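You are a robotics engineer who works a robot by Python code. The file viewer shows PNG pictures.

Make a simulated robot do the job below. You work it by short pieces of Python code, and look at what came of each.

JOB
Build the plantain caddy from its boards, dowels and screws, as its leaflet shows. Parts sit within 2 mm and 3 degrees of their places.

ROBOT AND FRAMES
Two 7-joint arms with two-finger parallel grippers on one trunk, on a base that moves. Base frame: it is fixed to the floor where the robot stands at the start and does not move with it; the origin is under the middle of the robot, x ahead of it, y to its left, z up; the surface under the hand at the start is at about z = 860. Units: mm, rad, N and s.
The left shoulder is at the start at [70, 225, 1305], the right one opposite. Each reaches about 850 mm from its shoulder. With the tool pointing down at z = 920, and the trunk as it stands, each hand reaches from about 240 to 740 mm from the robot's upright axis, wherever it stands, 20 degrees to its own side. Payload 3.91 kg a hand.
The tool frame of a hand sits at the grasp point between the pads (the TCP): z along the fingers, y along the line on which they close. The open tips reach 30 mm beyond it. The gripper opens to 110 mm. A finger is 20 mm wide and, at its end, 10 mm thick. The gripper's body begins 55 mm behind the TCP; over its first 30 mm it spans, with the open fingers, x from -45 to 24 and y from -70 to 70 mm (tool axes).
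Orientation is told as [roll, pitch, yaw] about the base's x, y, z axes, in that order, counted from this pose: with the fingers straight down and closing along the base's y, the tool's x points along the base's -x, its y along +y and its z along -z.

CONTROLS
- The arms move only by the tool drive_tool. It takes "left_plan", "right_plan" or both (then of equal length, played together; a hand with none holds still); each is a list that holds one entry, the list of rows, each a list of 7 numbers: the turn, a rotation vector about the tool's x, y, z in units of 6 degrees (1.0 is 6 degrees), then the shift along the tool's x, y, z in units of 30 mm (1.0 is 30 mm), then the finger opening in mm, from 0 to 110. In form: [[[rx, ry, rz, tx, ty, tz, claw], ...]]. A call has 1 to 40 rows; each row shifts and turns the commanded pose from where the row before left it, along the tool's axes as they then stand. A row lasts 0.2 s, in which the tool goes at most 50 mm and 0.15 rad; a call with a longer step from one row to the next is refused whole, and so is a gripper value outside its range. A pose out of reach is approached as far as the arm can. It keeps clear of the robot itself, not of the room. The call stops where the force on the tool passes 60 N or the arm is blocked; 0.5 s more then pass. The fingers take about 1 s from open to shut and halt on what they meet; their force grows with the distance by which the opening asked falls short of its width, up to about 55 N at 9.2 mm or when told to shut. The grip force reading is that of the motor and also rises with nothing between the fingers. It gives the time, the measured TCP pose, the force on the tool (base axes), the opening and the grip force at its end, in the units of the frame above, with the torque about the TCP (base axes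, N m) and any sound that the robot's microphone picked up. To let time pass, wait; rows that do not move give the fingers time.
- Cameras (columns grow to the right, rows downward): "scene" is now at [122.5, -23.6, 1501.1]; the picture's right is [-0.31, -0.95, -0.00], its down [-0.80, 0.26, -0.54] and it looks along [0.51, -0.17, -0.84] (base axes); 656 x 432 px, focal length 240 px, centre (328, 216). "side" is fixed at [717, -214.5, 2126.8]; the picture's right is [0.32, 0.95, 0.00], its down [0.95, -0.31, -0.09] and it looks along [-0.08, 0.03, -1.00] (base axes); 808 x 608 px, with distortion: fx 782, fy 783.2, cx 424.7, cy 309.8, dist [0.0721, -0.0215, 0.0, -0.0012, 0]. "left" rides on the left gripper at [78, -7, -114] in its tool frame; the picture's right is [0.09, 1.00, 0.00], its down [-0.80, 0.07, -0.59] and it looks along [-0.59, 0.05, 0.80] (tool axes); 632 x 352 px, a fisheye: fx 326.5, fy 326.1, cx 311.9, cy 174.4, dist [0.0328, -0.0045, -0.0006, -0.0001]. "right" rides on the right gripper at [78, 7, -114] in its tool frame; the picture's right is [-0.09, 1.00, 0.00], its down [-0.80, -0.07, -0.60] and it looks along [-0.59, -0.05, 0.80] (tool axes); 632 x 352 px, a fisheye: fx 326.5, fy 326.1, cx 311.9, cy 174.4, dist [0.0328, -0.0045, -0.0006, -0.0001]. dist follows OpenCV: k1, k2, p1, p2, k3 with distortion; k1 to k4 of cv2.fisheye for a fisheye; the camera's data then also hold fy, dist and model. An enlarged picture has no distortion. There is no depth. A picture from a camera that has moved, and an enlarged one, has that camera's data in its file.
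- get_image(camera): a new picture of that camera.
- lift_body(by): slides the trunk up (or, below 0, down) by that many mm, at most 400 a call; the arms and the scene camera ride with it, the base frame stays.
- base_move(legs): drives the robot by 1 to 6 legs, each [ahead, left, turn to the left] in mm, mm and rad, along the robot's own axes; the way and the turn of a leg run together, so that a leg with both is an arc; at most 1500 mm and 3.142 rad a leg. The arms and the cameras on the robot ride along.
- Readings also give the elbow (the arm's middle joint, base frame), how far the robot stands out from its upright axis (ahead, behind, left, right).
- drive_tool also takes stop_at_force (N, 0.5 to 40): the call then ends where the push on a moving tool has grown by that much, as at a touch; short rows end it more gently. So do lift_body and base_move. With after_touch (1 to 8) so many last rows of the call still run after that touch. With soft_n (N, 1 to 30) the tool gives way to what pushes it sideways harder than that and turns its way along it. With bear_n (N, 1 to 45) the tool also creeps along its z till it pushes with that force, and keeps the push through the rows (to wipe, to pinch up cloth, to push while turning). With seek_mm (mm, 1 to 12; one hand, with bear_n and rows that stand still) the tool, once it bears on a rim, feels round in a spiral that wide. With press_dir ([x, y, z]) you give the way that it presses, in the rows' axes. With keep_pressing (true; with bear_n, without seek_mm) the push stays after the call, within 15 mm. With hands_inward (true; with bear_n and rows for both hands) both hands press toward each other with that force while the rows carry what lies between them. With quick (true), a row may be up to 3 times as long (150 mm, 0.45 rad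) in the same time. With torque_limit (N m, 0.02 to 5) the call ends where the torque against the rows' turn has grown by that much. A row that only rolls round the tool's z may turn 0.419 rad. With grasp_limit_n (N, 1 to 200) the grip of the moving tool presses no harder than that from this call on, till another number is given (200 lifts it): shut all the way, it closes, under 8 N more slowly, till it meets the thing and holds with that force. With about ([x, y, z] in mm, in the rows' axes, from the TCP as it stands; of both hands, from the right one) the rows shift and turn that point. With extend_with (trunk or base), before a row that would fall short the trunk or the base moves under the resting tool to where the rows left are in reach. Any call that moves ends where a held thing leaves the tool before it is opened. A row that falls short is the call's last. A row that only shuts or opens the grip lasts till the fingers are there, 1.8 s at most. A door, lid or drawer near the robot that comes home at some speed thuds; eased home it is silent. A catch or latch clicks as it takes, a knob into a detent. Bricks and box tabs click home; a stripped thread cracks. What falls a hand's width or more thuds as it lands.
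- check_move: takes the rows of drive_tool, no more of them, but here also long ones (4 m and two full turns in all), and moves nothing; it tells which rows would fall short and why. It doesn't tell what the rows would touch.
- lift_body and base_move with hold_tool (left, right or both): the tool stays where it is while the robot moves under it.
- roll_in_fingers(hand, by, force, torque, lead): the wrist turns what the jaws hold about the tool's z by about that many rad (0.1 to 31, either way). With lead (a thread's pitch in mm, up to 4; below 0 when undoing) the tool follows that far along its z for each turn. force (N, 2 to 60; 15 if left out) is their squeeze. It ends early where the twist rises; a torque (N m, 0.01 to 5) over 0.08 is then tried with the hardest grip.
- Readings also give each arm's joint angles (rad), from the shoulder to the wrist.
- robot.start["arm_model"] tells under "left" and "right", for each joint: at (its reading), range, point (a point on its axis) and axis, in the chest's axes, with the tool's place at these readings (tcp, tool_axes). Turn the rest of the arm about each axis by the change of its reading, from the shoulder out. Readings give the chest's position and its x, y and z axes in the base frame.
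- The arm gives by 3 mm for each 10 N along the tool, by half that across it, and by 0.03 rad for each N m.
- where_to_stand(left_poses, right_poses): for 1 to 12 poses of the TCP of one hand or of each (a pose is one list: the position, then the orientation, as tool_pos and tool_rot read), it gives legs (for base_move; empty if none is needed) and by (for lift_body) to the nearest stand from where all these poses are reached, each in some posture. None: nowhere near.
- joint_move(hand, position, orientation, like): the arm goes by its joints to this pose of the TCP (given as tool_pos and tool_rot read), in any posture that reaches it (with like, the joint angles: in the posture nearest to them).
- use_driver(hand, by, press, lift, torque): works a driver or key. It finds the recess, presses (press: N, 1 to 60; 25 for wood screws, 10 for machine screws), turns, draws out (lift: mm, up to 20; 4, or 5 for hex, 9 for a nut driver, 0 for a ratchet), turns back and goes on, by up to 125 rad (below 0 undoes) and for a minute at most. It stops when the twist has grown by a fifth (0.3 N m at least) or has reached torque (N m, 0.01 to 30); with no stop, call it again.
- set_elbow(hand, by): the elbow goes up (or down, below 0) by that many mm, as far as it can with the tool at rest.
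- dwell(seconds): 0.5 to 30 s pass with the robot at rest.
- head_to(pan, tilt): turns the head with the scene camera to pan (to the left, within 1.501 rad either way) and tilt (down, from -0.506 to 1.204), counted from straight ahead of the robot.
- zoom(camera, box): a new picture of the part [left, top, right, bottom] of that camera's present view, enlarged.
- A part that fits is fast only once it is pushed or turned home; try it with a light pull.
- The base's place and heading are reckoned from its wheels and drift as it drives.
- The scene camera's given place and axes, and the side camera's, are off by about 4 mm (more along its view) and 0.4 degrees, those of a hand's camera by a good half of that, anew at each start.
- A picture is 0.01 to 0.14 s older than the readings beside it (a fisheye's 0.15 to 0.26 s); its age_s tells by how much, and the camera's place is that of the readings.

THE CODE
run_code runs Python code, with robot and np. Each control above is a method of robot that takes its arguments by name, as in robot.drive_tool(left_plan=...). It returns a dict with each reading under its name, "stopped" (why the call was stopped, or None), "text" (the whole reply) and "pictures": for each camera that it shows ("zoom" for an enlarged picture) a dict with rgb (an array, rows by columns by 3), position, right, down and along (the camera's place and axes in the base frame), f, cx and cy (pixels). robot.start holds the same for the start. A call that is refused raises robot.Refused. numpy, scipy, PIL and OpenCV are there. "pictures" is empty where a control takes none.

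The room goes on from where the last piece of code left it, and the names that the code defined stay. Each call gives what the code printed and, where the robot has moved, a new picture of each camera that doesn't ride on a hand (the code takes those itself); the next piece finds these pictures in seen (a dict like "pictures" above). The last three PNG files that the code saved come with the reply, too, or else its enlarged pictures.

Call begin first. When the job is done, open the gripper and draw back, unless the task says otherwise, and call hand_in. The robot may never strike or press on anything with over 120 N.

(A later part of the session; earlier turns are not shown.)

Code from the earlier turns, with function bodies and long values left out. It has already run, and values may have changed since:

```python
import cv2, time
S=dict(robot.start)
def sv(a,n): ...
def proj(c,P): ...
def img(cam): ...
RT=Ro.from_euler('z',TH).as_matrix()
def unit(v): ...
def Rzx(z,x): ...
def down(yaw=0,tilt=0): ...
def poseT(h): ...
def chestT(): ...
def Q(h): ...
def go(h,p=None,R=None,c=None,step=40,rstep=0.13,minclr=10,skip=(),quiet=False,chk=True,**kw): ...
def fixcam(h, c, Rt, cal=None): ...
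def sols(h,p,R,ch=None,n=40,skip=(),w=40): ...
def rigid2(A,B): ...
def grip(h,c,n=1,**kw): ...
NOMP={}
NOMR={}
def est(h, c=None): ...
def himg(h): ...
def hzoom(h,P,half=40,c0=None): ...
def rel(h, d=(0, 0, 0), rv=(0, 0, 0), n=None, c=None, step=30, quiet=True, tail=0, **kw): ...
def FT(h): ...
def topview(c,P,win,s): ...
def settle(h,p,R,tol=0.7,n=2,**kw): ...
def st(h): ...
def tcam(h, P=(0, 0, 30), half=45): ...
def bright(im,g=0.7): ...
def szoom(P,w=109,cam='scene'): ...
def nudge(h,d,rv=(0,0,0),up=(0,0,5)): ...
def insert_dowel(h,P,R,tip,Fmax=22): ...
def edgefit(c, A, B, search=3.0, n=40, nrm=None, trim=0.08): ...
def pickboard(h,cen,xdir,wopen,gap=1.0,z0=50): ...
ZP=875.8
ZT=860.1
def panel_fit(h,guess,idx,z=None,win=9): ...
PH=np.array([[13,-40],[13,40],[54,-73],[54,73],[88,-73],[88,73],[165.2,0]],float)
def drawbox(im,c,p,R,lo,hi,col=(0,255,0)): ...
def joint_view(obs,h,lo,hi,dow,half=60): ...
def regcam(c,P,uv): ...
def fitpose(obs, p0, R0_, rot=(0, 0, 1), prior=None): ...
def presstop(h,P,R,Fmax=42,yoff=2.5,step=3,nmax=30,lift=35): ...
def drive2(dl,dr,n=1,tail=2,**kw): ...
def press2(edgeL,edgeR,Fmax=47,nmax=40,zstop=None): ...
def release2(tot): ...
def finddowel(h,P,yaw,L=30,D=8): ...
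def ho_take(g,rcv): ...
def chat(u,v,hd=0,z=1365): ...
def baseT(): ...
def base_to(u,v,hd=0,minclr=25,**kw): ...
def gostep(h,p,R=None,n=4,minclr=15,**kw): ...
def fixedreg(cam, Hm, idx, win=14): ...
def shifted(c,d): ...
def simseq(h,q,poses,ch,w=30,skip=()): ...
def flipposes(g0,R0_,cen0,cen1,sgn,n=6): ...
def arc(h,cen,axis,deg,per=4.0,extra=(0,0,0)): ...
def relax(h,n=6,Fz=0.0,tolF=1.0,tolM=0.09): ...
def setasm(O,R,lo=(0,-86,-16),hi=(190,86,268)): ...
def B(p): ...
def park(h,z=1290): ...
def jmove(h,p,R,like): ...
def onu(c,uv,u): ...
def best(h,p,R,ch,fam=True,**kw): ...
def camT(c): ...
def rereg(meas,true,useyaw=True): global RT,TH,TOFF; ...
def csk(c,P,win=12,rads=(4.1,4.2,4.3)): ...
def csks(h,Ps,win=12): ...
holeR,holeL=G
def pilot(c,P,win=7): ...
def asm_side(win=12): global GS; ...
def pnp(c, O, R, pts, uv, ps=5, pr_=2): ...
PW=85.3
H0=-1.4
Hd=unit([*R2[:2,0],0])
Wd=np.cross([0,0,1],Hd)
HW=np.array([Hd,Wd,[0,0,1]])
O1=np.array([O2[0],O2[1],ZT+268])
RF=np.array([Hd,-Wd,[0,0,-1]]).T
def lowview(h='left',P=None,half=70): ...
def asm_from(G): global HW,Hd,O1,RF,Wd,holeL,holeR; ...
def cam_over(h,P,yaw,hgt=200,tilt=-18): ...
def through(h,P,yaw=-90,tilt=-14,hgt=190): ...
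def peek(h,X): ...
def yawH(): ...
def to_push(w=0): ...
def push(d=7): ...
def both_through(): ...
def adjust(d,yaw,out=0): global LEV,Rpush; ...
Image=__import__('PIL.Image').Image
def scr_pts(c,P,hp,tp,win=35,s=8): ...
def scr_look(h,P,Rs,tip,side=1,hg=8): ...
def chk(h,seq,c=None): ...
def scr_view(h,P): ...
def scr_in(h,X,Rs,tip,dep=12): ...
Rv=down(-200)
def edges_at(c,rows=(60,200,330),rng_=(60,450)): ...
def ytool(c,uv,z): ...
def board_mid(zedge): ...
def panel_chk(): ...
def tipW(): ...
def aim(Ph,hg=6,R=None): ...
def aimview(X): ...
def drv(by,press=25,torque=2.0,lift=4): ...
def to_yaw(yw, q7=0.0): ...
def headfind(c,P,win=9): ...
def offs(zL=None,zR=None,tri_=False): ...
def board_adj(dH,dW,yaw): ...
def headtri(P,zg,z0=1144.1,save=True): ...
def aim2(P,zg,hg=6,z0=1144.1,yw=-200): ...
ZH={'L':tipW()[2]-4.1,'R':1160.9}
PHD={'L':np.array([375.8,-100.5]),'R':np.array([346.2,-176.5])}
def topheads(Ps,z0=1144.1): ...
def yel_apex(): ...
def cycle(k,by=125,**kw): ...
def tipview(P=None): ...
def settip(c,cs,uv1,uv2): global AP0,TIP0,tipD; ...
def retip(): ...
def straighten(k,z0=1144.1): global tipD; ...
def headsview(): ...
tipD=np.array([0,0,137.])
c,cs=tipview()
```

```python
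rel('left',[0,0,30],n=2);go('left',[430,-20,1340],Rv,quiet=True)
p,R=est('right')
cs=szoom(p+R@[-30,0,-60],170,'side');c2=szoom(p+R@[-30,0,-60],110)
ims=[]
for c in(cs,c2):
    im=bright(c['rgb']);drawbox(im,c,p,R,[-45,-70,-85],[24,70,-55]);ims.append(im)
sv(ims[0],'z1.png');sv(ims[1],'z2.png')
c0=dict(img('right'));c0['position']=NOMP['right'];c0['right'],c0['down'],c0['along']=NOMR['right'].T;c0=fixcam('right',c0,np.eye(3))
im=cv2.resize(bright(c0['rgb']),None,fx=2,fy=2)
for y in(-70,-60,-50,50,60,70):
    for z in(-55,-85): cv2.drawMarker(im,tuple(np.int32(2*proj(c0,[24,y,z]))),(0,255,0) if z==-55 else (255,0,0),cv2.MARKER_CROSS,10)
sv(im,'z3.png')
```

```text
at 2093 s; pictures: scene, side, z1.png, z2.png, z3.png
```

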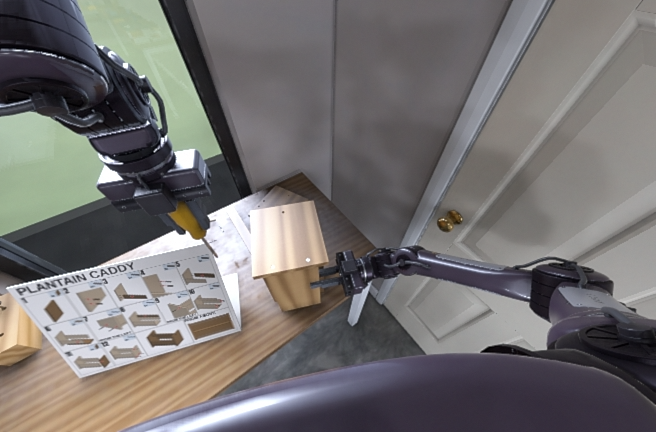

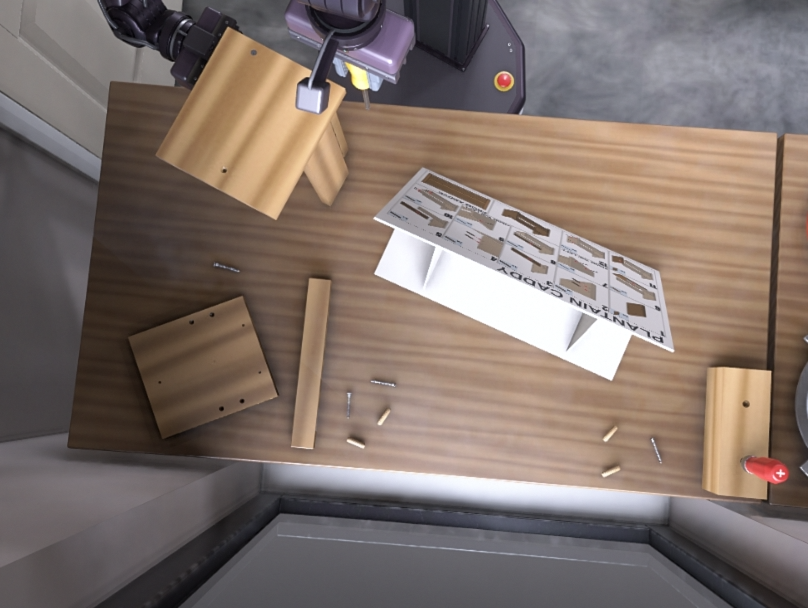

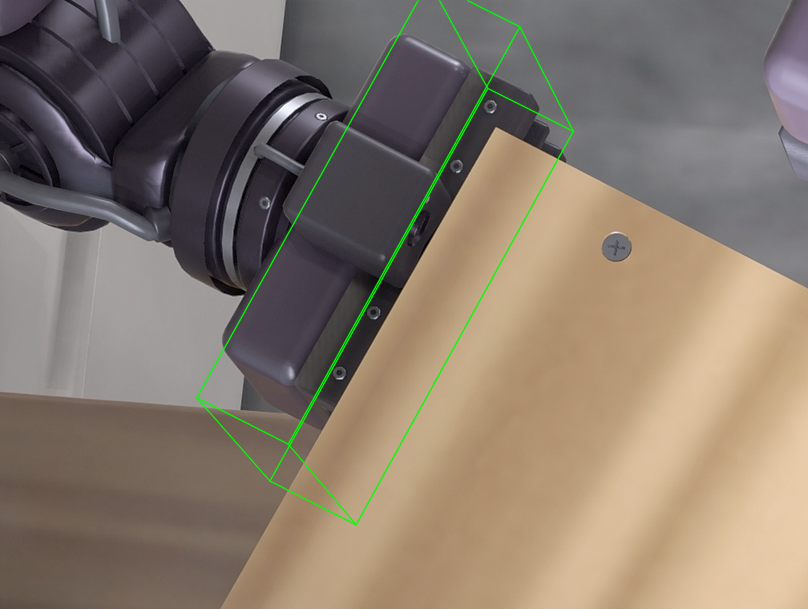

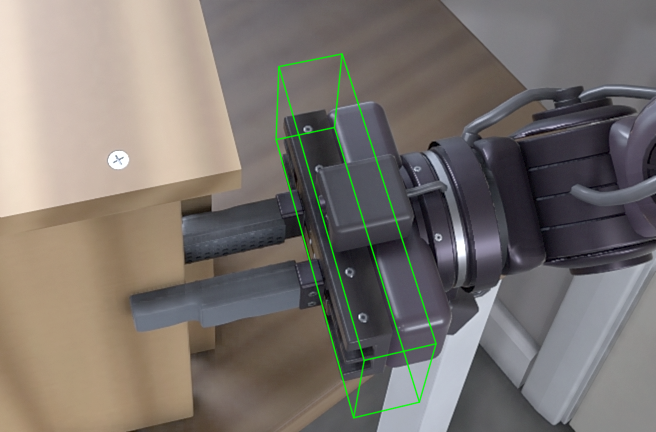

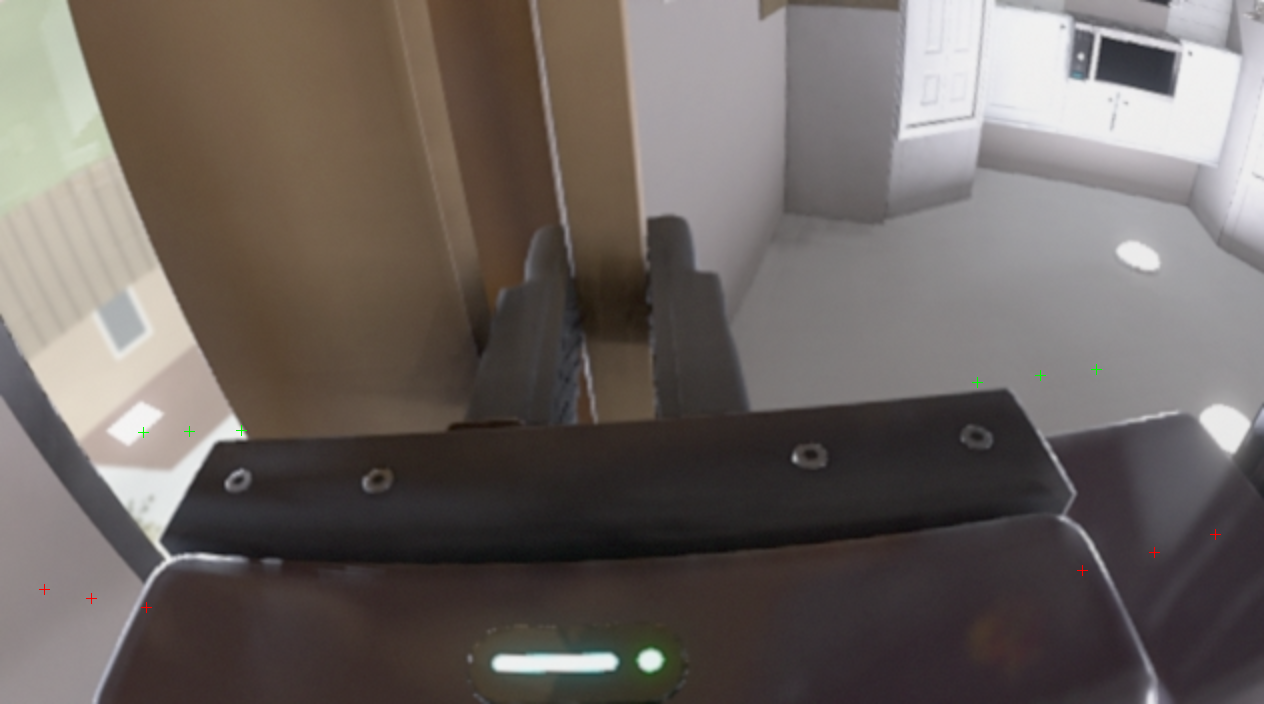

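```python
grip('right',19,3);R=est('right')[1];rel('right',-R[:,2]*58,n=16,tail=1);rel('right',-R[:,2]*25,n=2)
GS=np.array([np.r_[PHD['R'],1144.1],np.r_[PHD['L'],1144.1],O1+165.2*Hd+[0,0,16]])
cS=[szoom(P,60) for P in GS];res=[csk(c,P,16) for c,P in zip(cS,GS)];G=np.array([r[0] for r in res]);print(G,[round(r[2],1) for r in res])
G=G+[-2.4,1.0,0];R_,t_=rigid2(PH[[0,1,6]],G);print(t_,np.rad2deg(np.arctan2(R_[1,0],R_[0,0])))
def asm_set(R_,t_):
    asm_from(np.array([np.r_[(R_@np.r_[PH[i][:2],0]+t_)[:2],1144.1] for i in(0,1)]))
asm_set(R_,t_);P6=O1+165.2*Hd+[0,0,16];print(P6,yawH())
RH=Rzx(Wd,[0,0,-1]);RS=down(yawH()+90+55+180,-90)
for bs in[(110,0,0),(120,0,-12),(140,30,-10),(100,30,-20),(150,60,-15)]:
    ch=chat(*bs,1434);f=lambda h,p,R,**k:(lambda b:None if b is None else (float(b[0]),b[2]))(best(h,p,R,ch,**k))
    print(bs,'\n  pick',f('right',[732,-108,890],down(0)),f('right',[732,-108,890],down(180)),'\n  place',f('right',np.r_[P6[:2],994]-22*Wd,RH,skip=('asm',)),f('right',np.r_[P6[:2],994]-160*Wd,RH,skip=('asm',)),'\n  s1',f('right',[588,-257,890],down(90)),'ins',f('right',P6+[0,0,14]-RS[:,2]*28,RS,skip=('asm',)),'\n  drive',f('left',P6+[0,0,160],Rv))
sv(np.hstack([r[3] for r in res]),'z1.png')
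```

```text
[[ 350.94 -178.77 1144.1 ]
 [ 382.62 -105.32 1144.1 ]
 [ 507.   -202.35 1144.1 ]] [3.9, 3.4, 4.0]
[ 352.58 -135.96    0.  ] -23.27987934960309
[ 504.33 -201.25 1144.1 ] -23.27987934960307
(110, 0, 0) 
  pick None None 
  place (0.95, (28, 'table', 'cam')) (0.61, (25, 'knob', 'fore')) 
  s1 (0.51, (1, 'asm', 'body')) ins (0.2, (122, 'wall', 'upper')) 
  drive None
(120, 0, -12) 
  pick None None 
  place (0.97, (28, 'table', 'cam')) (0.65, (14, 'knob', 'fore')) 
  s1 (0.45, (1, 'asm', 'body')) ins (0.22, (130, 'wall', 'upper')) 
  drive (0.22, (130, 'asm', 'fing'))
(140, 30, -10) 
  pick None None 
  place (0.91, (28, 'table', 'cam')) (0.56, (17, 'knob', 'fore')) 
  s1 (0.5, (1, 'asm', 'body')) ins (0.15, (142, 'wall', 'upper')) 
  drive None
(100, 30, -20) 
  pick None None 
  place (0.86, (28, 'table', 'cam')) (0.54, (18, 'knob', 'fore')) 
  s1 (0.43, (-8, 'asm', 'fore')) ins (0.02, (183, 'leaf', 'fing')) 
  drive (0.28, (130, 'asm', 'fing'))
(150, 60, -15) 
  pick None None 
  place (0.84, (28, 'table', 'cam')) (0.46, (27, 'knob', 'fore')) 
  s1 (0.49, (1, 'asm', 'body')) ins (0.09, (171, 'wall', 'upper')) 
  drive (0.07, (130, 'asm', 'fing'))
at 2100 s; pictures: scene, side, z1.png
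```

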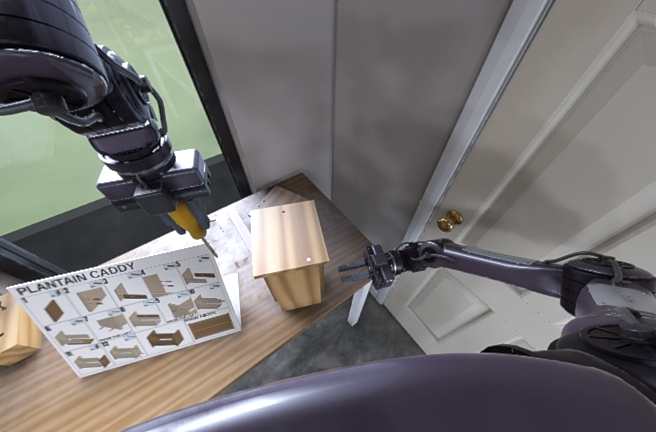

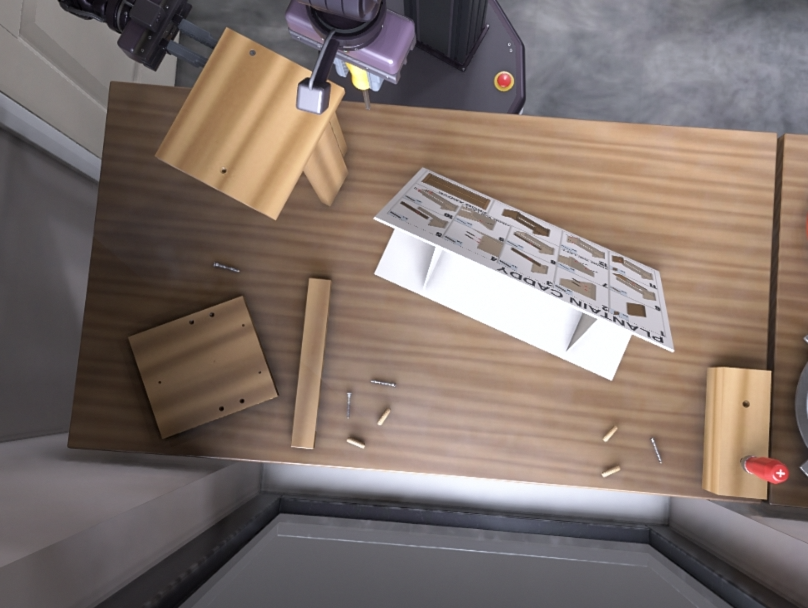

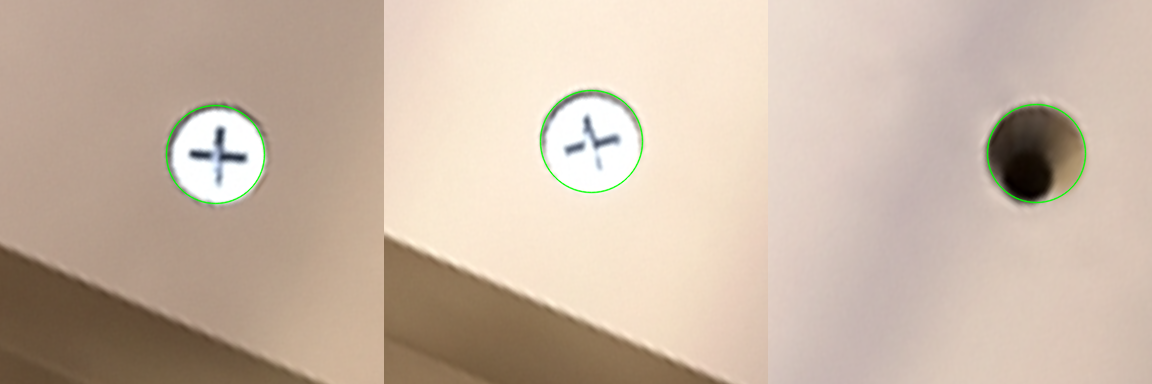

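```python
setasm(O1,RF,lo=(-2,-86,-16))
for bs,cz in[((120,0,-12),1300),((130,0,0),1340),((130,0,0),1300),((140,40,5),1340)]:
    ch=chat(*bs,cz);f=lambda h,p,R,**k:(lambda b:None if b is None else (float(b[0]),b[2],np.round(b[1],1)))(best(h,p,R,ch,**k))
    print(bs,cz,'\n  pick0',f('right',[732,-108,890],down(0)),'\n  pick180',f('right',[732,-108,890],down(180)),'\n  s2',f('right',[758,10,890],down(90)),'\n  s1',f('right',[588,-257,890],down(90)))
print(best('left',B([350,330,1250]),down(-170),chestT()))
c=szoom([700,-100,870],330,'side');sv(bright(c['rgb']),'z1.png')
```

```text
(120, 0, -12) 1300 
  pick0 None 
  pick180 None 
  s2 None 
  s1 (0.27, (1, 'asm', 'body'), array([ 1.4,  0.5, -1.9,  1.4, -1.2, -0. ,  0.7]))
(130, 0, 0) 1340 
  pick0 (0.24, (20, 'asm', 'fore'), array([ 1.3,  0. , -1.8,  0.5, -1.2,  0. ,  2.1])) 
  pick180 (0.3, (24, 'asm', 'fore'), array([ 1.3,  0. , -1.9,  0.6, -1.2,  0.2, -1. ])) 
  s2 None 
  s1 (0.34, (1, 'asm', 'body'), array([ 1.3,  0.8, -1.8,  1.6, -1.1, -0.2,  0.7]))
(130, 0, 0) 1300 
  pick0 (0.22, (19, 'asm', 'fore'), array([ 1.4,  0.1, -1.8,  0.7, -1.3,  0.1,  2.2])) 
  pick180 (0.26, (22, 'asm', 'fore'), array([ 1.4,  0.1, -1.9,  0.7, -1.2,  0.2, -0.9])) 
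  s2 None 
  s1 (0.25, (1, 'asm', 'body'), array([ 1.4,  0.9, -1.8,  1.7, -1.2, -0.2,  0.7]))
(140, 40, 5) 1340 
  pick0 (0.26, (35, 'asm', 'fore'), array([ 1.3,  0.4, -1.7,  0.9, -1.2, -0. ,  2.2])) 
  pick180 (0.16, (14, 'asm', 'upper'), array([ 1.1,  0.4, -1.4,  0.8, -1.3, -0.3, -1.1])) 
  s2 (0.26, (44, 'asm', 'upper'), array([ 1.3, -0.1, -2.2,  0.4, -1.1,  0.4,  0.8])) 
  s1 (0.32, (1, 'asm', 'body'), array([ 1.1,  1.1, -1.6,  1.7, -1.1, -0.2,  0.6]))
None
at 2100 s; pictures: z1.png
```

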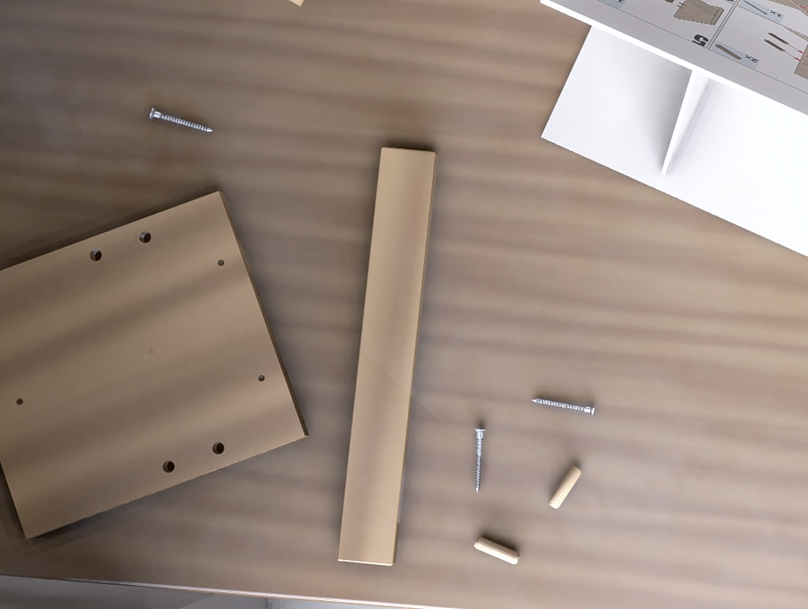

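```python
for bs,cz in[((160,40,10),1380),((160,40,10),1420),((160,80,15),1380),((160,0,5),1380),((165,120,15),1380)]:
    ch=chat(*bs,cz);print(bs,cz)
    for P,yw in(([690,-108,890],180),([732,-108,890],180),([758,10,890],270)):
        s=[o for o in sols('right',P,down(yw),ch,n=14) if o[1][2]<-0.4 and o[1][0]<2.9];print('  ',P,[(round(float(m),2),c[0],c[2],round(float(q[2]),1)) for m,q,c in s[:3]])
for P in([400,260,1280],[420,300,1250],[380,300,1200]): print(P,best('left',B(P),down(-170),chestT()))
Image.new('RGB',(8,8)).save('z0.png')
```

```text
(160, 40, 10) 1380
   [690, -108, 890] [(0.41, 49, 'fore', -1.8)]
   [732, -108, 890] [(0.41, 64, 'fore', -1.9)]
   [758, 10, 890] [(0.42, 67, 'fore', -2.0)]
(160, 40, 10) 1420
   [690, -108, 890] [(0.46, 50, 'fore', -1.8), (0.21, -7, 'fore', -0.8)]
   [732, -108, 890] [(0.47, 64, 'fore', -1.8), (0.35, 50, 'fore', -1.5), (0.3, -21, 'fore', -0.4)]
   [758, 10, 890] [(0.24, 74, 'fore', -1.9)]
(160, 80, 15) 1380
   [690, -108, 890] [(0.44, 49, 'fore', -1.8), (0.31, 37, 'fore', -1.4)]
   [732, -108, 890] []
   [758, 10, 890] [(0.43, 76, 'fore', -1.9)]
(160, 0, 5) 1380
   [690, -108, 890] [(0.32, 43, 'fore', -1.7)]
   [732, -108, 890] [(0.37, 56, 'fore', -1.8)]
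   [758, 10, 890] [(0.03, 51, 'fore', -2.5)]
(165, 120, 15) 1380
   [690, -108, 890] [(0.43, 43, 'fore', -1.7), (0.32, 32, 'fore', -1.3), (0.2, 8, 'fore', -1.0)]
   [732, -108, 890] [(0.35, 51, 'fore', -1.5), (0.21, 20, 'fore', -1.0)]
   [758, 10, 890] [(0.39, 70, 'fore', -1.8), (0.23, 31, 'fore', -1.3)]
[400, 260, 1280] (np.float64(0.04), array([ 2.47,  0.98, -2.25,  2.12, -1.43,  0.44,  0.04]), (142, 'leaf', 'fing'))
[420, 300, 1250] None
[380, 300, 1200] (np.float64(0.02), array([ 2.21,  1.22, -2.18,  2.17, -1.45,  0.17, -0.07]), (99, 'leaf', 'fing'))
at 2100 s; pictures: z0.png
```

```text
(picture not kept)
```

```python
R=poseT('right')[1]
ps=[([300,-330,1150],R),([320,-370,1240],down(90,40)),([350,-370,1240],down(130,0))]
print(simseq('right',Q('right'),ps,chestT(),w=20),chk('right',ps))
for p,R in ps: go('right',p,R,c=60,quiet=True)
print(st('right'))
base_to(160,40,10);print(st('left'));print(st('right'))
c=szoom([700,-130,900],260);im=bright(c['rgb']);drawbox(im,c,O1,RF,[H0,-PW,-16],[189,PW,0]);drawbox(im,c,np.array([732,-108,ZT]),np.eye(3),[-134,-17.5,0],[134,17.5,16]);sv(im,'z1.png')
```

```text
(array([ 2.17,  0.69, -2.14,  1.84, -1.29,  0.4 , -0.06]), np.float64(0.0), (42, 'asm', 'fing'), np.float64(0.06)) (20, 'every row is in reach')
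r p=[ 349.3 -369.9 1240. ] z=[-0.  0. -1.] x=[ 0.65 -0.76 -0.  ] F=[0.6 0.5 0.3] M=[ 0.01 -0.03 -0.02] w=59.2 g=0.1 q=[ 2.19  0.7  -2.14  1.87 -1.3   0.39 -0.04] clr=(106, 'wall', 'upper')
base [160.1  35.9   8.7] (68, 'asm', 'fing', 'right') None
l p=[ 533.8  252.  1339.5] z=[ 0.   -0.01 -1.  ] x=[0.97 0.23 0.  ] F=[ 0.3  0.3 -0.7] M=[ 0.04 -0.   -0.02] w=26.6 g=52.3 q=[ 2.58  0.65 -2.15  2.1  -1.26  0.71 -0.15] clr=(201, 'leaf', 'fing')
r p=[ 657.5  -87.1 1240.6] z=[-0.01 -0.   -1.  ] x=[ 0.96 -0.28 -0.01] F=[0.  0.8 0.9] M=[-0.02 -0.06  0.02] w=59.2 g=0.0 q=[ 2.19  0.7  -2.14  1.87 -1.3   0.4  -0.04] clr=(107, 'asm', 'fing')
at 2108 s; pictures: scene, side, z1.png
```

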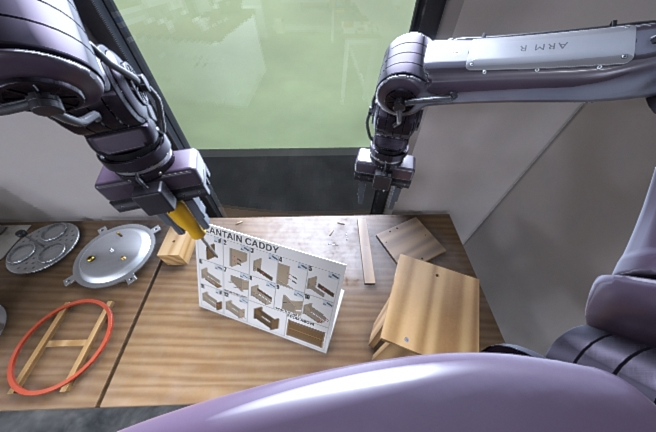

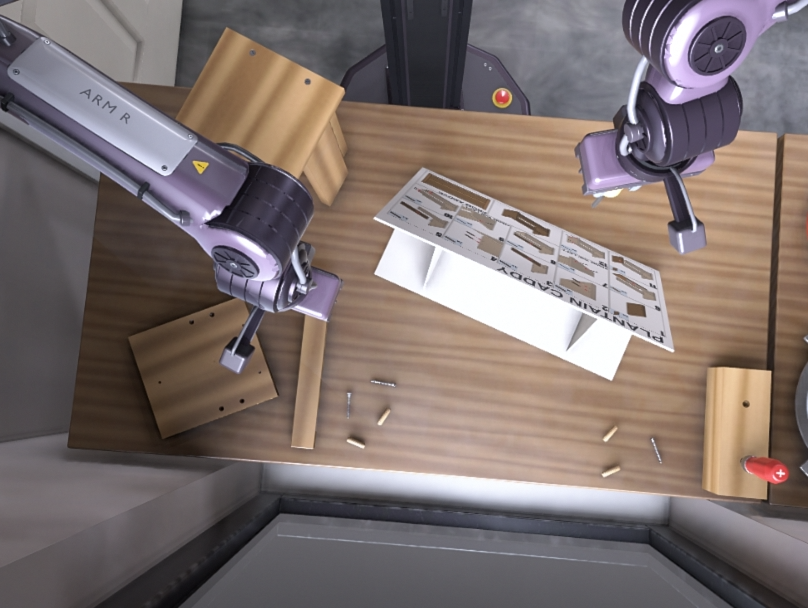

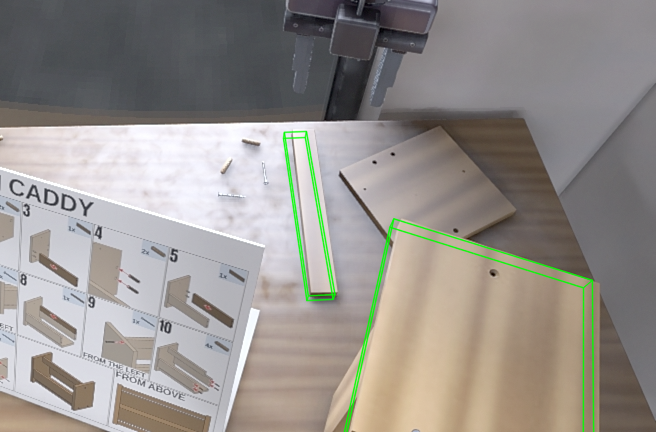

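```python
go('right',[740,-110,1240],down(180),quiet=True)
c6=hzoom('right',P6,25);X6,r_,sc,i6=csk(c6,P6,16);print('hole6',X6,sc,X6-P6)
gostep('right',[760,-112,1040],down(180),n=2)
c=hzoom('right',[690,-110,ZP],110);im,m,toW,toI=topview(c,[690,-110,ZP],110,3);im=im.copy()
sv(im,'z1.png');sv(i6,'z2.png')
```

```text
hole6 [ 515.91 -193.5  1144.1 ] 1.6236592531204224 [11.58  7.75  0.  ]
r p=[ 759.  -111.9 1040.1] z=[ 0.  0. -1.] x=[1. 0. 0.] F=[-0.3 -0.8 -0.4] M=[ 0.    0.02 -0.02] w=59.2 g=0.1 q=[ 1.67  0.51 -2.22  1.26 -1.01  0.25 -0.62] clr=(63, 'back', 'cam')
at 2112 s; pictures: scene, side, z1.png, z2.png
```

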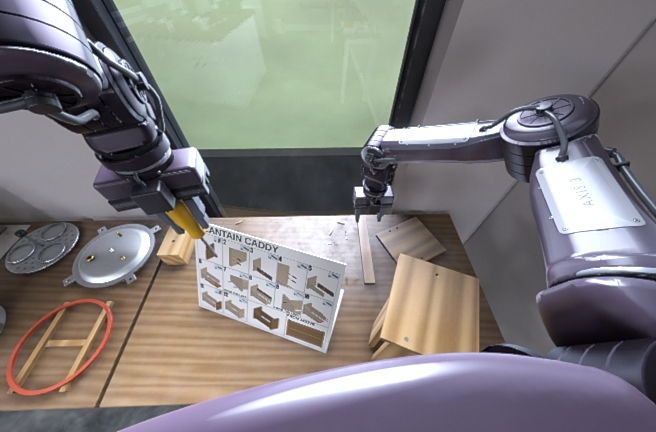

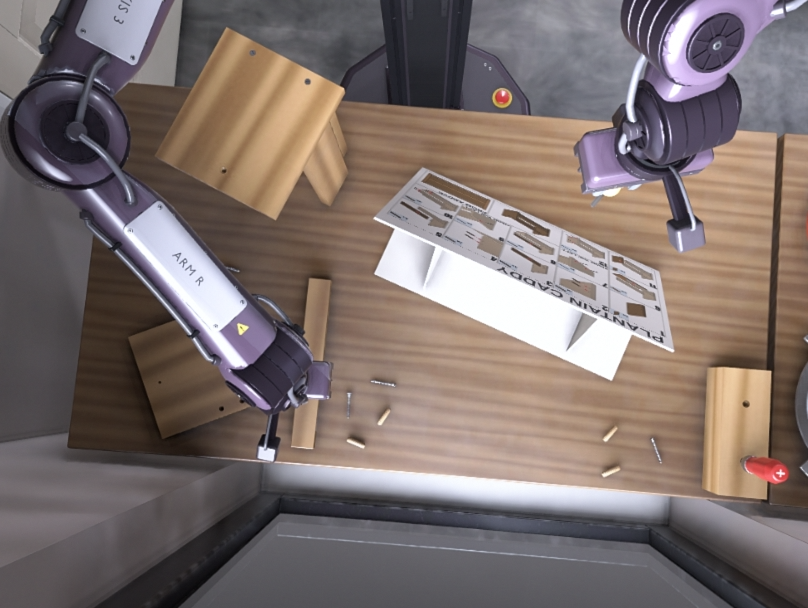

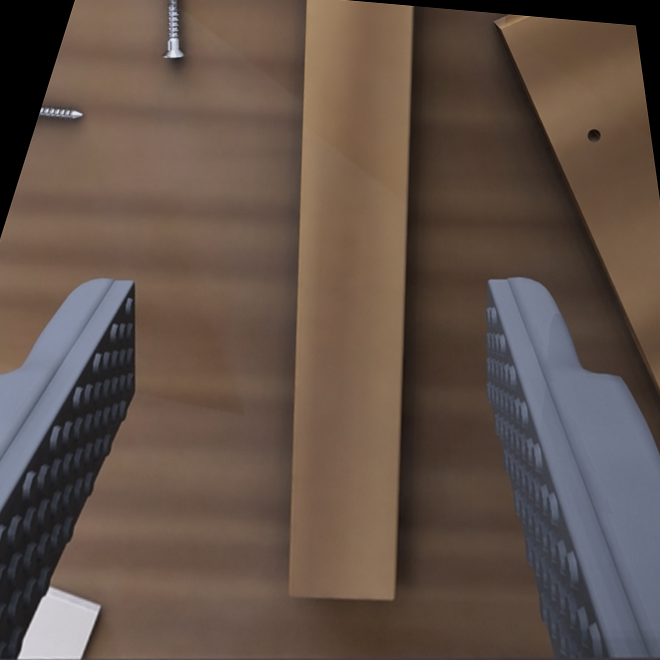

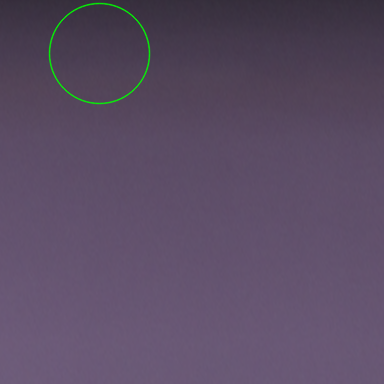

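```python
E0=toW((342.5,598.5));E1=toW((360,10));dh=unit(E1-E0);print(E0,dh)
GH=104.0;cen=E0+dh*GH
pe,Re=pickboard('right',cen,dh,56,gap=0.6,z0=45)
hand_end=Re.T@(E0+[0,0,-8]-pe);print('near end centre in tool',hand_end)
rel('right',[0,0,40],n=4,tail=2);print(st('right'))
sv(bright(tcam('right',(0,0,22),90)['rgb']),'z1.png')
```

```text
[ 600.5  -114.17  875.8 ] [ 1.   -0.03  0.  ]
touch [ 705.2  -116.5   889.89] True
grip 35.2 55.2 [-0.04  0.02  0.37]
near end centre in tool [-103.26    0.77   22.9 ]
r p=[ 705.3 -115.8  931.5] z=[ 0.  0. -1.] x=[ 1.   -0.03 -0.  ] F=[ 0.3 -0.2 -0.8] M=[ 0.02  0.06 -0.01] w=35.2 g=54.8 q=[ 1.4   0.54 -2.17  1.26 -0.87  0.06 -0.61] clr=(81, 'asm', 'fore')
at 2120 s; pictures: scene, side, z1.png
```

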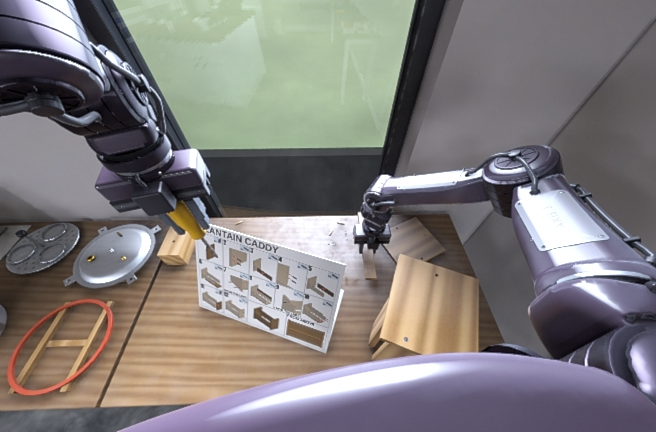

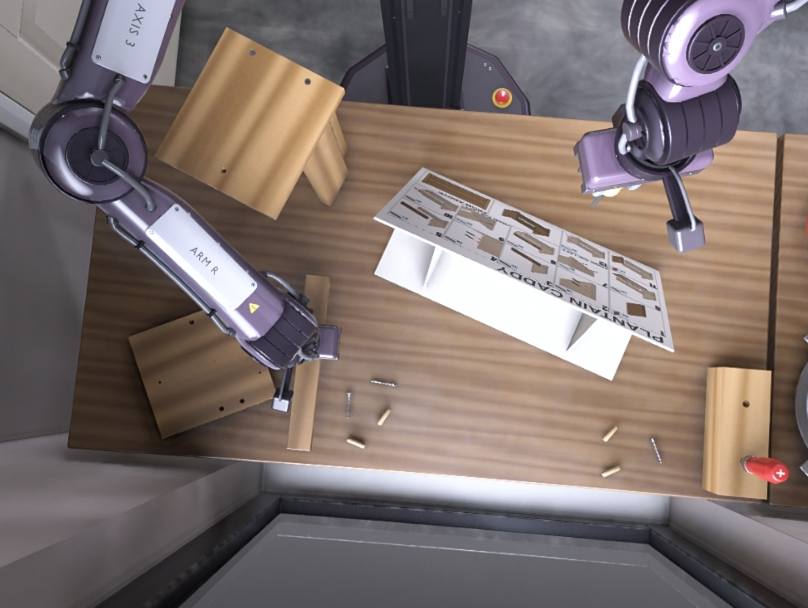

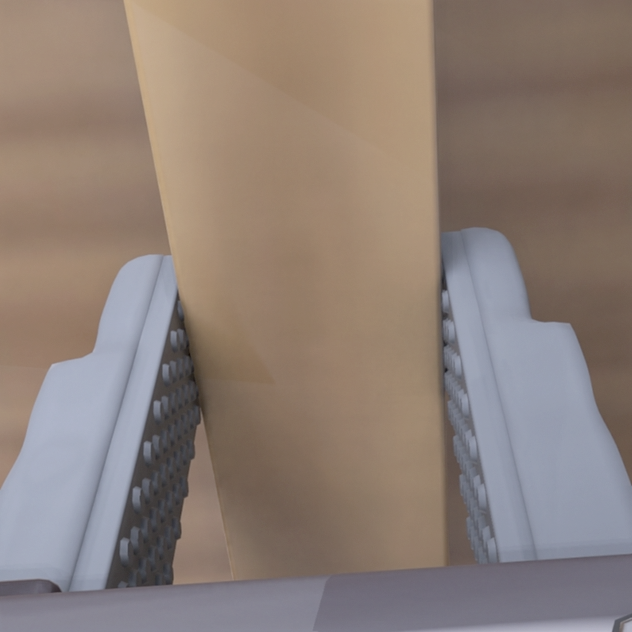

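```python
gostep('right',[680,-150,1240],down(165),n=3)
base_to(120,0,-13);print(st('left'));print(st('right'))
def asm_scene(win=16,cor=(-2.4,1.0,0)):
    global P6
    Ps=[holeR,holeL,O1+165.2*Hd+[0,0,16]];cS=[szoom(P,60) for P in Ps];res=[csk(c,P,win) for c,P in zip(cS,Ps)];G=np.array([r[0] for r in res]);print(G,[round(r[2],1) for r in res])
    sv(np.hstack([cv2.resize(r[3],(250,250)) for r in res]),'z1.png');return G+cor
G=asm_scene(20)
```

```text
r p=[ 678.7 -150.3 1240.7] z=[-0. -0. -1.] x=[ 0.96 -0.26  0.  ] F=[-0.3  1.7 -0.3] M=[-0.    0.01 -0.02] w=35.2 g=55.0 q=[ 2.19  0.83 -2.16  1.8  -1.37  0.36 -0.28] clr=(130, 'asm', 'fing')
base [119.3  -0.2 -12.6] (100, 'asm', 'fing', 'right') None
l p=[ 542.7   65.3 1341.7] z=[ 0. -0. -1.] x=[ 0.99 -0.13  0.  ] F=[-0.7 -0.1 -0.6] M=[ 0.01 -0.01  0.04] w=26.6 g=52.7 q=[ 2.58  0.65 -2.15  2.1  -1.26  0.71 -0.15] clr=(183, 'leaf', 'fing')
r p=[ 537.1 -361.6 1241. ] z=[ 0. -0. -1.] x=[ 0.81 -0.59  0.  ] F=[ 0.3  0.  -1.2] M=[ 0.03 -0.01 -0.01] w=35.2 g=55.2 q=[ 2.19  0.83 -2.16  1.8  -1.37  0.36 -0.28] clr=(98, 'asm', 'fing')
[[ 349.96 -179.17 1144.1 ]
 [ 382.16 -105.94 1144.1 ]
 [ 505.41 -203.75 1144.1 ]] [3.8, 4.0, 3.5]
at 2126 s; pictures: scene, side, z1.png
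```

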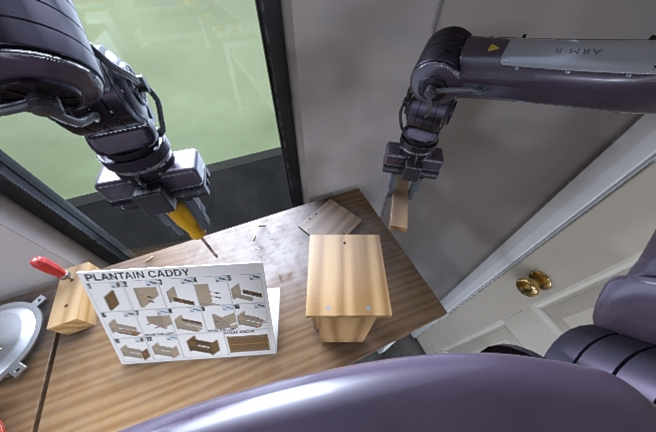

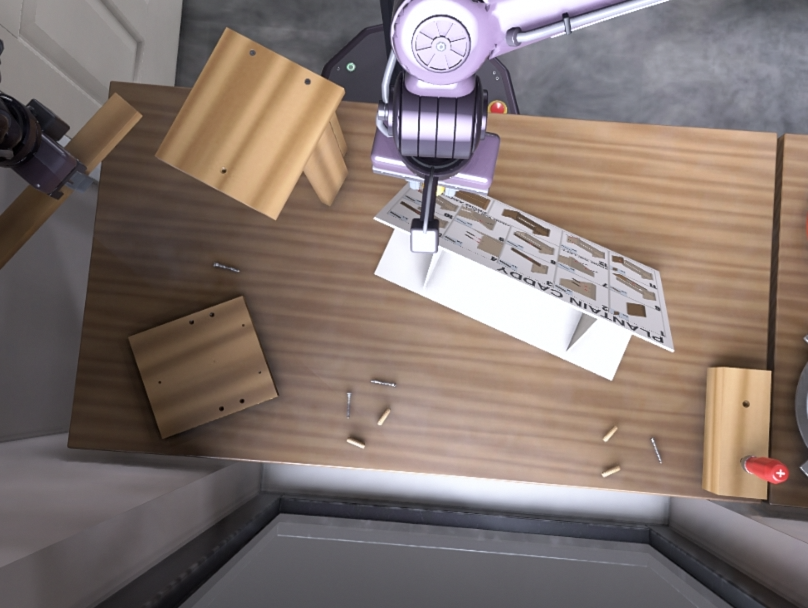

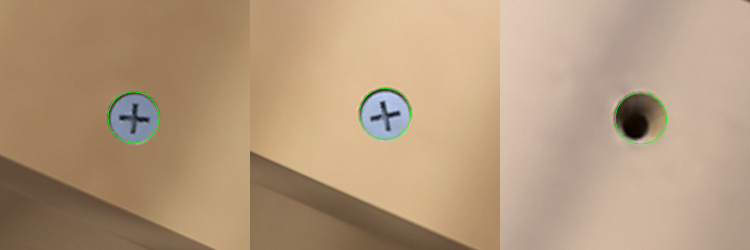

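```python
R_,t_=rigid2(PH[[0,1,6]],G);asm_set(R_,t_);setasm(O1,RF,lo=(-2,-86,-16));P6=O1+165.2*Hd+[0,0,16];print(P6,yawH())
RH=Rzx(Wd,[0,0,-1]);HL=np.array([164.7,0,22.7]);HT=np.array([-103.3,0,22.7])
def hpos(H,W,dz): return np.r_[(O1+H*Hd+W*Wd)[:2],ZT+dz]-RH@HL
yw=yawH()+90
ps=[([560,-380,1240],down(100)),([540,-390,1230],down(yw,30)),(hpos(222,-130,140),RH),(hpos(222,-130,10),RH),(hpos(222,0,6),RH)]
print(simseq('right',Q('right'),ps[:4],chestT(),w=36),chk('right',ps))
for p,R in ps[:4]: go('right',p,R,quiet=True);print(st('right'))
def hview():
    p,R=est('right');c=szoom(p+R@[30,0,22],230);im=bright(c['rgb']);drawbox(im,c,p,R,[HT[0],-17.5,14.7],[HL[0],17.5,30.7]);drawbox(im,c,O1,RF,[H0,-PW,-16],[189,PW,0],(255,0,0));sv(im,'z1.png')
    c=hzoom('right',p+R@[60,0,14.7],150);im=bright(c['rgb']);drawbox(im,c,p,R,[HT[0],-17.5,14.7],[HL[0],17.5,30.7]);sv(im,'z2.png')
hview()
```

```text
[ 503.01 -202.76 1144.1 ] -23.71277946285204
(array([ 0.6 ,  1.01, -1.54,  1.09,  0.66,  1.33,  1.27]), np.float64(0.0), (16, 'knob', 'fore'), np.float64(0.11)) (30, 'every row is in reach')
r p=[ 560.5 -380.2 1239. ] z=[-0.   -0.01 -1.  ] x=[ 0.17 -0.98  0.01] F=[-0.3 -0.2 -1. ] M=[ 0.05 -0.01  0.01] w=35.2 g=55.1 q=[ 2.15  0.8  -2.17  1.67 -1.37  0.37  0.4 ] clr=(108, 'wall', 'upper')
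r p=[ 539.9 -389.7 1230.7] z=[ 0.2   0.46 -0.86] x=[-0.35 -0.79 -0.5 ] F=[ 0.6 -0.4 -0.8] M=[ 0.01 -0.02  0.01] w=35.2 g=54.9 q=[ 2.01  1.23 -2.01  1.75 -1.15  0.53  0.81] clr=(52, 'wall', 'upper')
r p=[ 492.6 -366.1 1163.6] z=[0.4  0.92 0.  ] x=[ 0.  0. -1.] F=[-0.1 -0.1 -1.5] M=[-0.02  0.06  0.  ] w=35.2 g=54.7 q=[ 1.09  1.36 -1.92  1.57  0.58  1.18  1.32] clr=(42, 'asm', 'fing')
r p=[ 496.8 -364.4 1035.9] z=[0.4  0.92 0.  ] x=[-0.  0. -1.] F=[-0.7  0.2 -0.6] M=[-0.01 -0.01  0.03] w=35.2 g=54.3 q=[ 0.63  0.99 -1.63  1.06  0.85  1.31  1.43] clr=(15, 'knob', 'fore')
at 2134 s; pictures: scene, side, z1.png, z2.png
```

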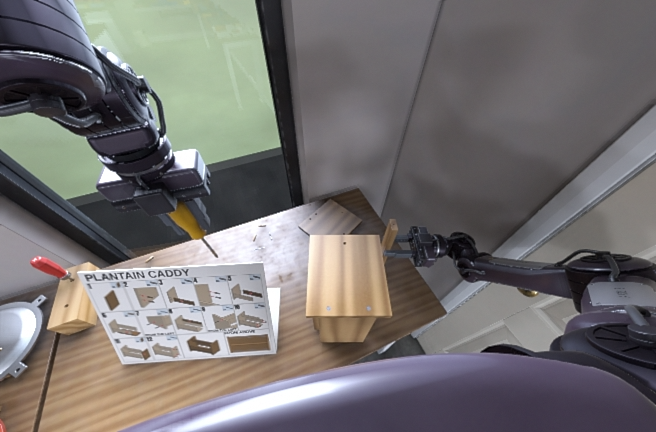

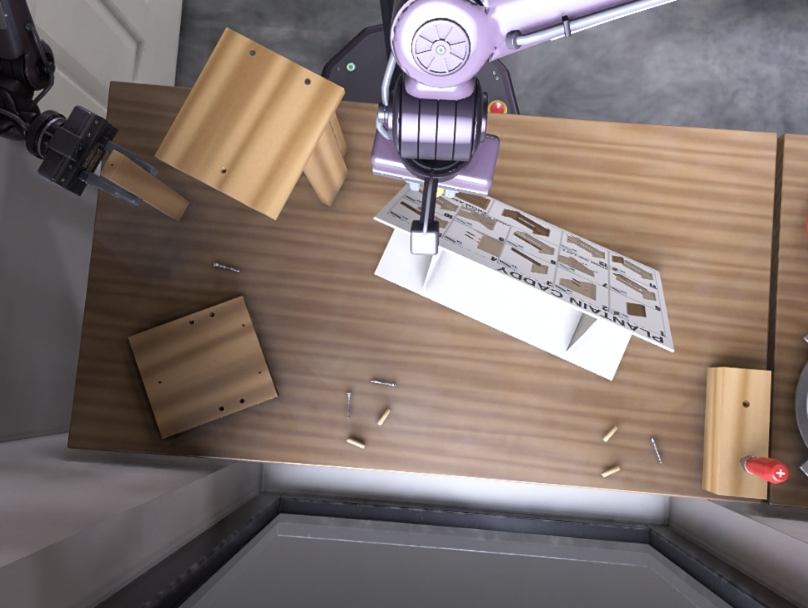

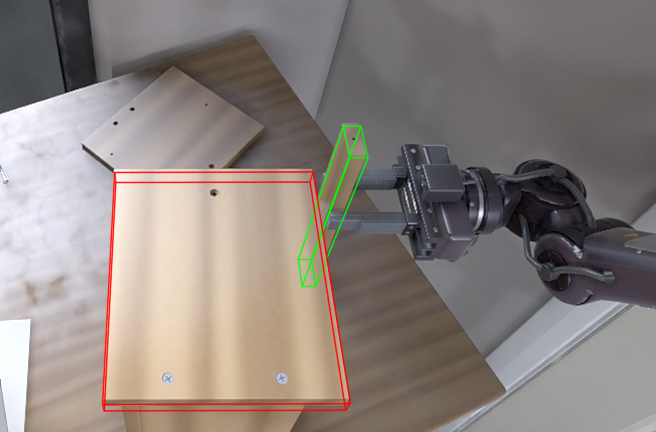

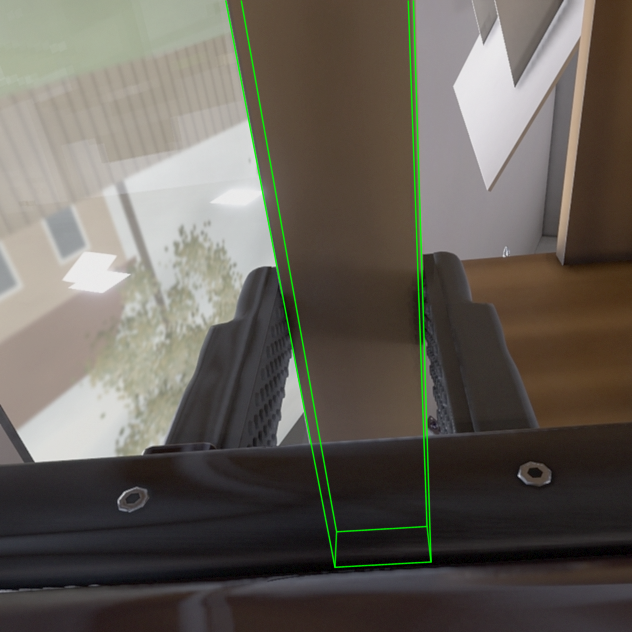

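```python
go('right',hpos(220,0,6),RH,skip=('asm',));settle('right',hpos(220,0,5),RH)
r=rel('right',[0,0,-9],n=9,stop_at_force=2.5);rel('right',tail=3);p,R=est('right');print('foot',p+R@HL,FT('right'),np.array(S['right_moment'])@RT@HW.T,bool(r['stopped']))
Rt=down(yawH()-90)
tgt=np.r_[(O1+195*Hd+45*Wd)[:2],1165]-Rt@tipD
print(chk('left',[([520,-60,1330],down(-150)),(tgt,Rt)]))
go('left',[520,-60,1330],down(-150),quiet=True);go('left',tgt,Rt)
PT=p+R@HT;c0=himg('left');sv(c0['rgb'],'z2.png')
c1=hzoom('left',P6,15,c0);X6,_,s6,i1=csk(c1,P6,10);c2=hzoom('left',PT,15,c0);XP,sp,i2=pilot(c2,np.r_[PT[:2],1128.1],8)
print(X6,XP,(XP-X6)@HW.T,'model',(PT-P6)@HW.T)
sv(np.hstack([cv2.resize(i,(316,316)) for i in(c1['rgb'],i1,c2['rgb'],i2)]),'z1.png')
```

```text
r p=[ 542.9 -245.7 1030.5] z=[0.4  0.92 0.  ] x=[-0.  0. -1.] F=[-0.5 -0.2 -1.4] M=[-0.03  0.01  0.06] w=35.2 g=54.8 q=[ 0.86  0.86 -1.95  1.24  0.77  0.97  1.28] clr=(-12, 'asm', 'fing')
foot [ 552.71 -224.39  860.17] [-0.17  0.23  0.18] [-0.04 -0.09  0.  ] True
(11, 'every row is in reach')
l p=[ 547.9 -175.7 1301.9] z=[-0. -0. -1.] x=[ 0.4   0.92 -0.  ] F=[-0.2  0.2 -1.5] M=[ 0.   -0.01  0.01] w=26.6 g=52.6 q=[ 2.22 -0.07 -1.94  1.44 -1.24  0.7   1.31] clr=(129, 'asm', 'fing')
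[ 502.68 -202.42 1144.1 ] [ 554.44 -224.24 1128.1 ] [ 56.16   0.84 -16.  ] model [ 55.21   0.4  -15.93]
at 2143 s; pictures: scene, side, z2.png, z1.png
```

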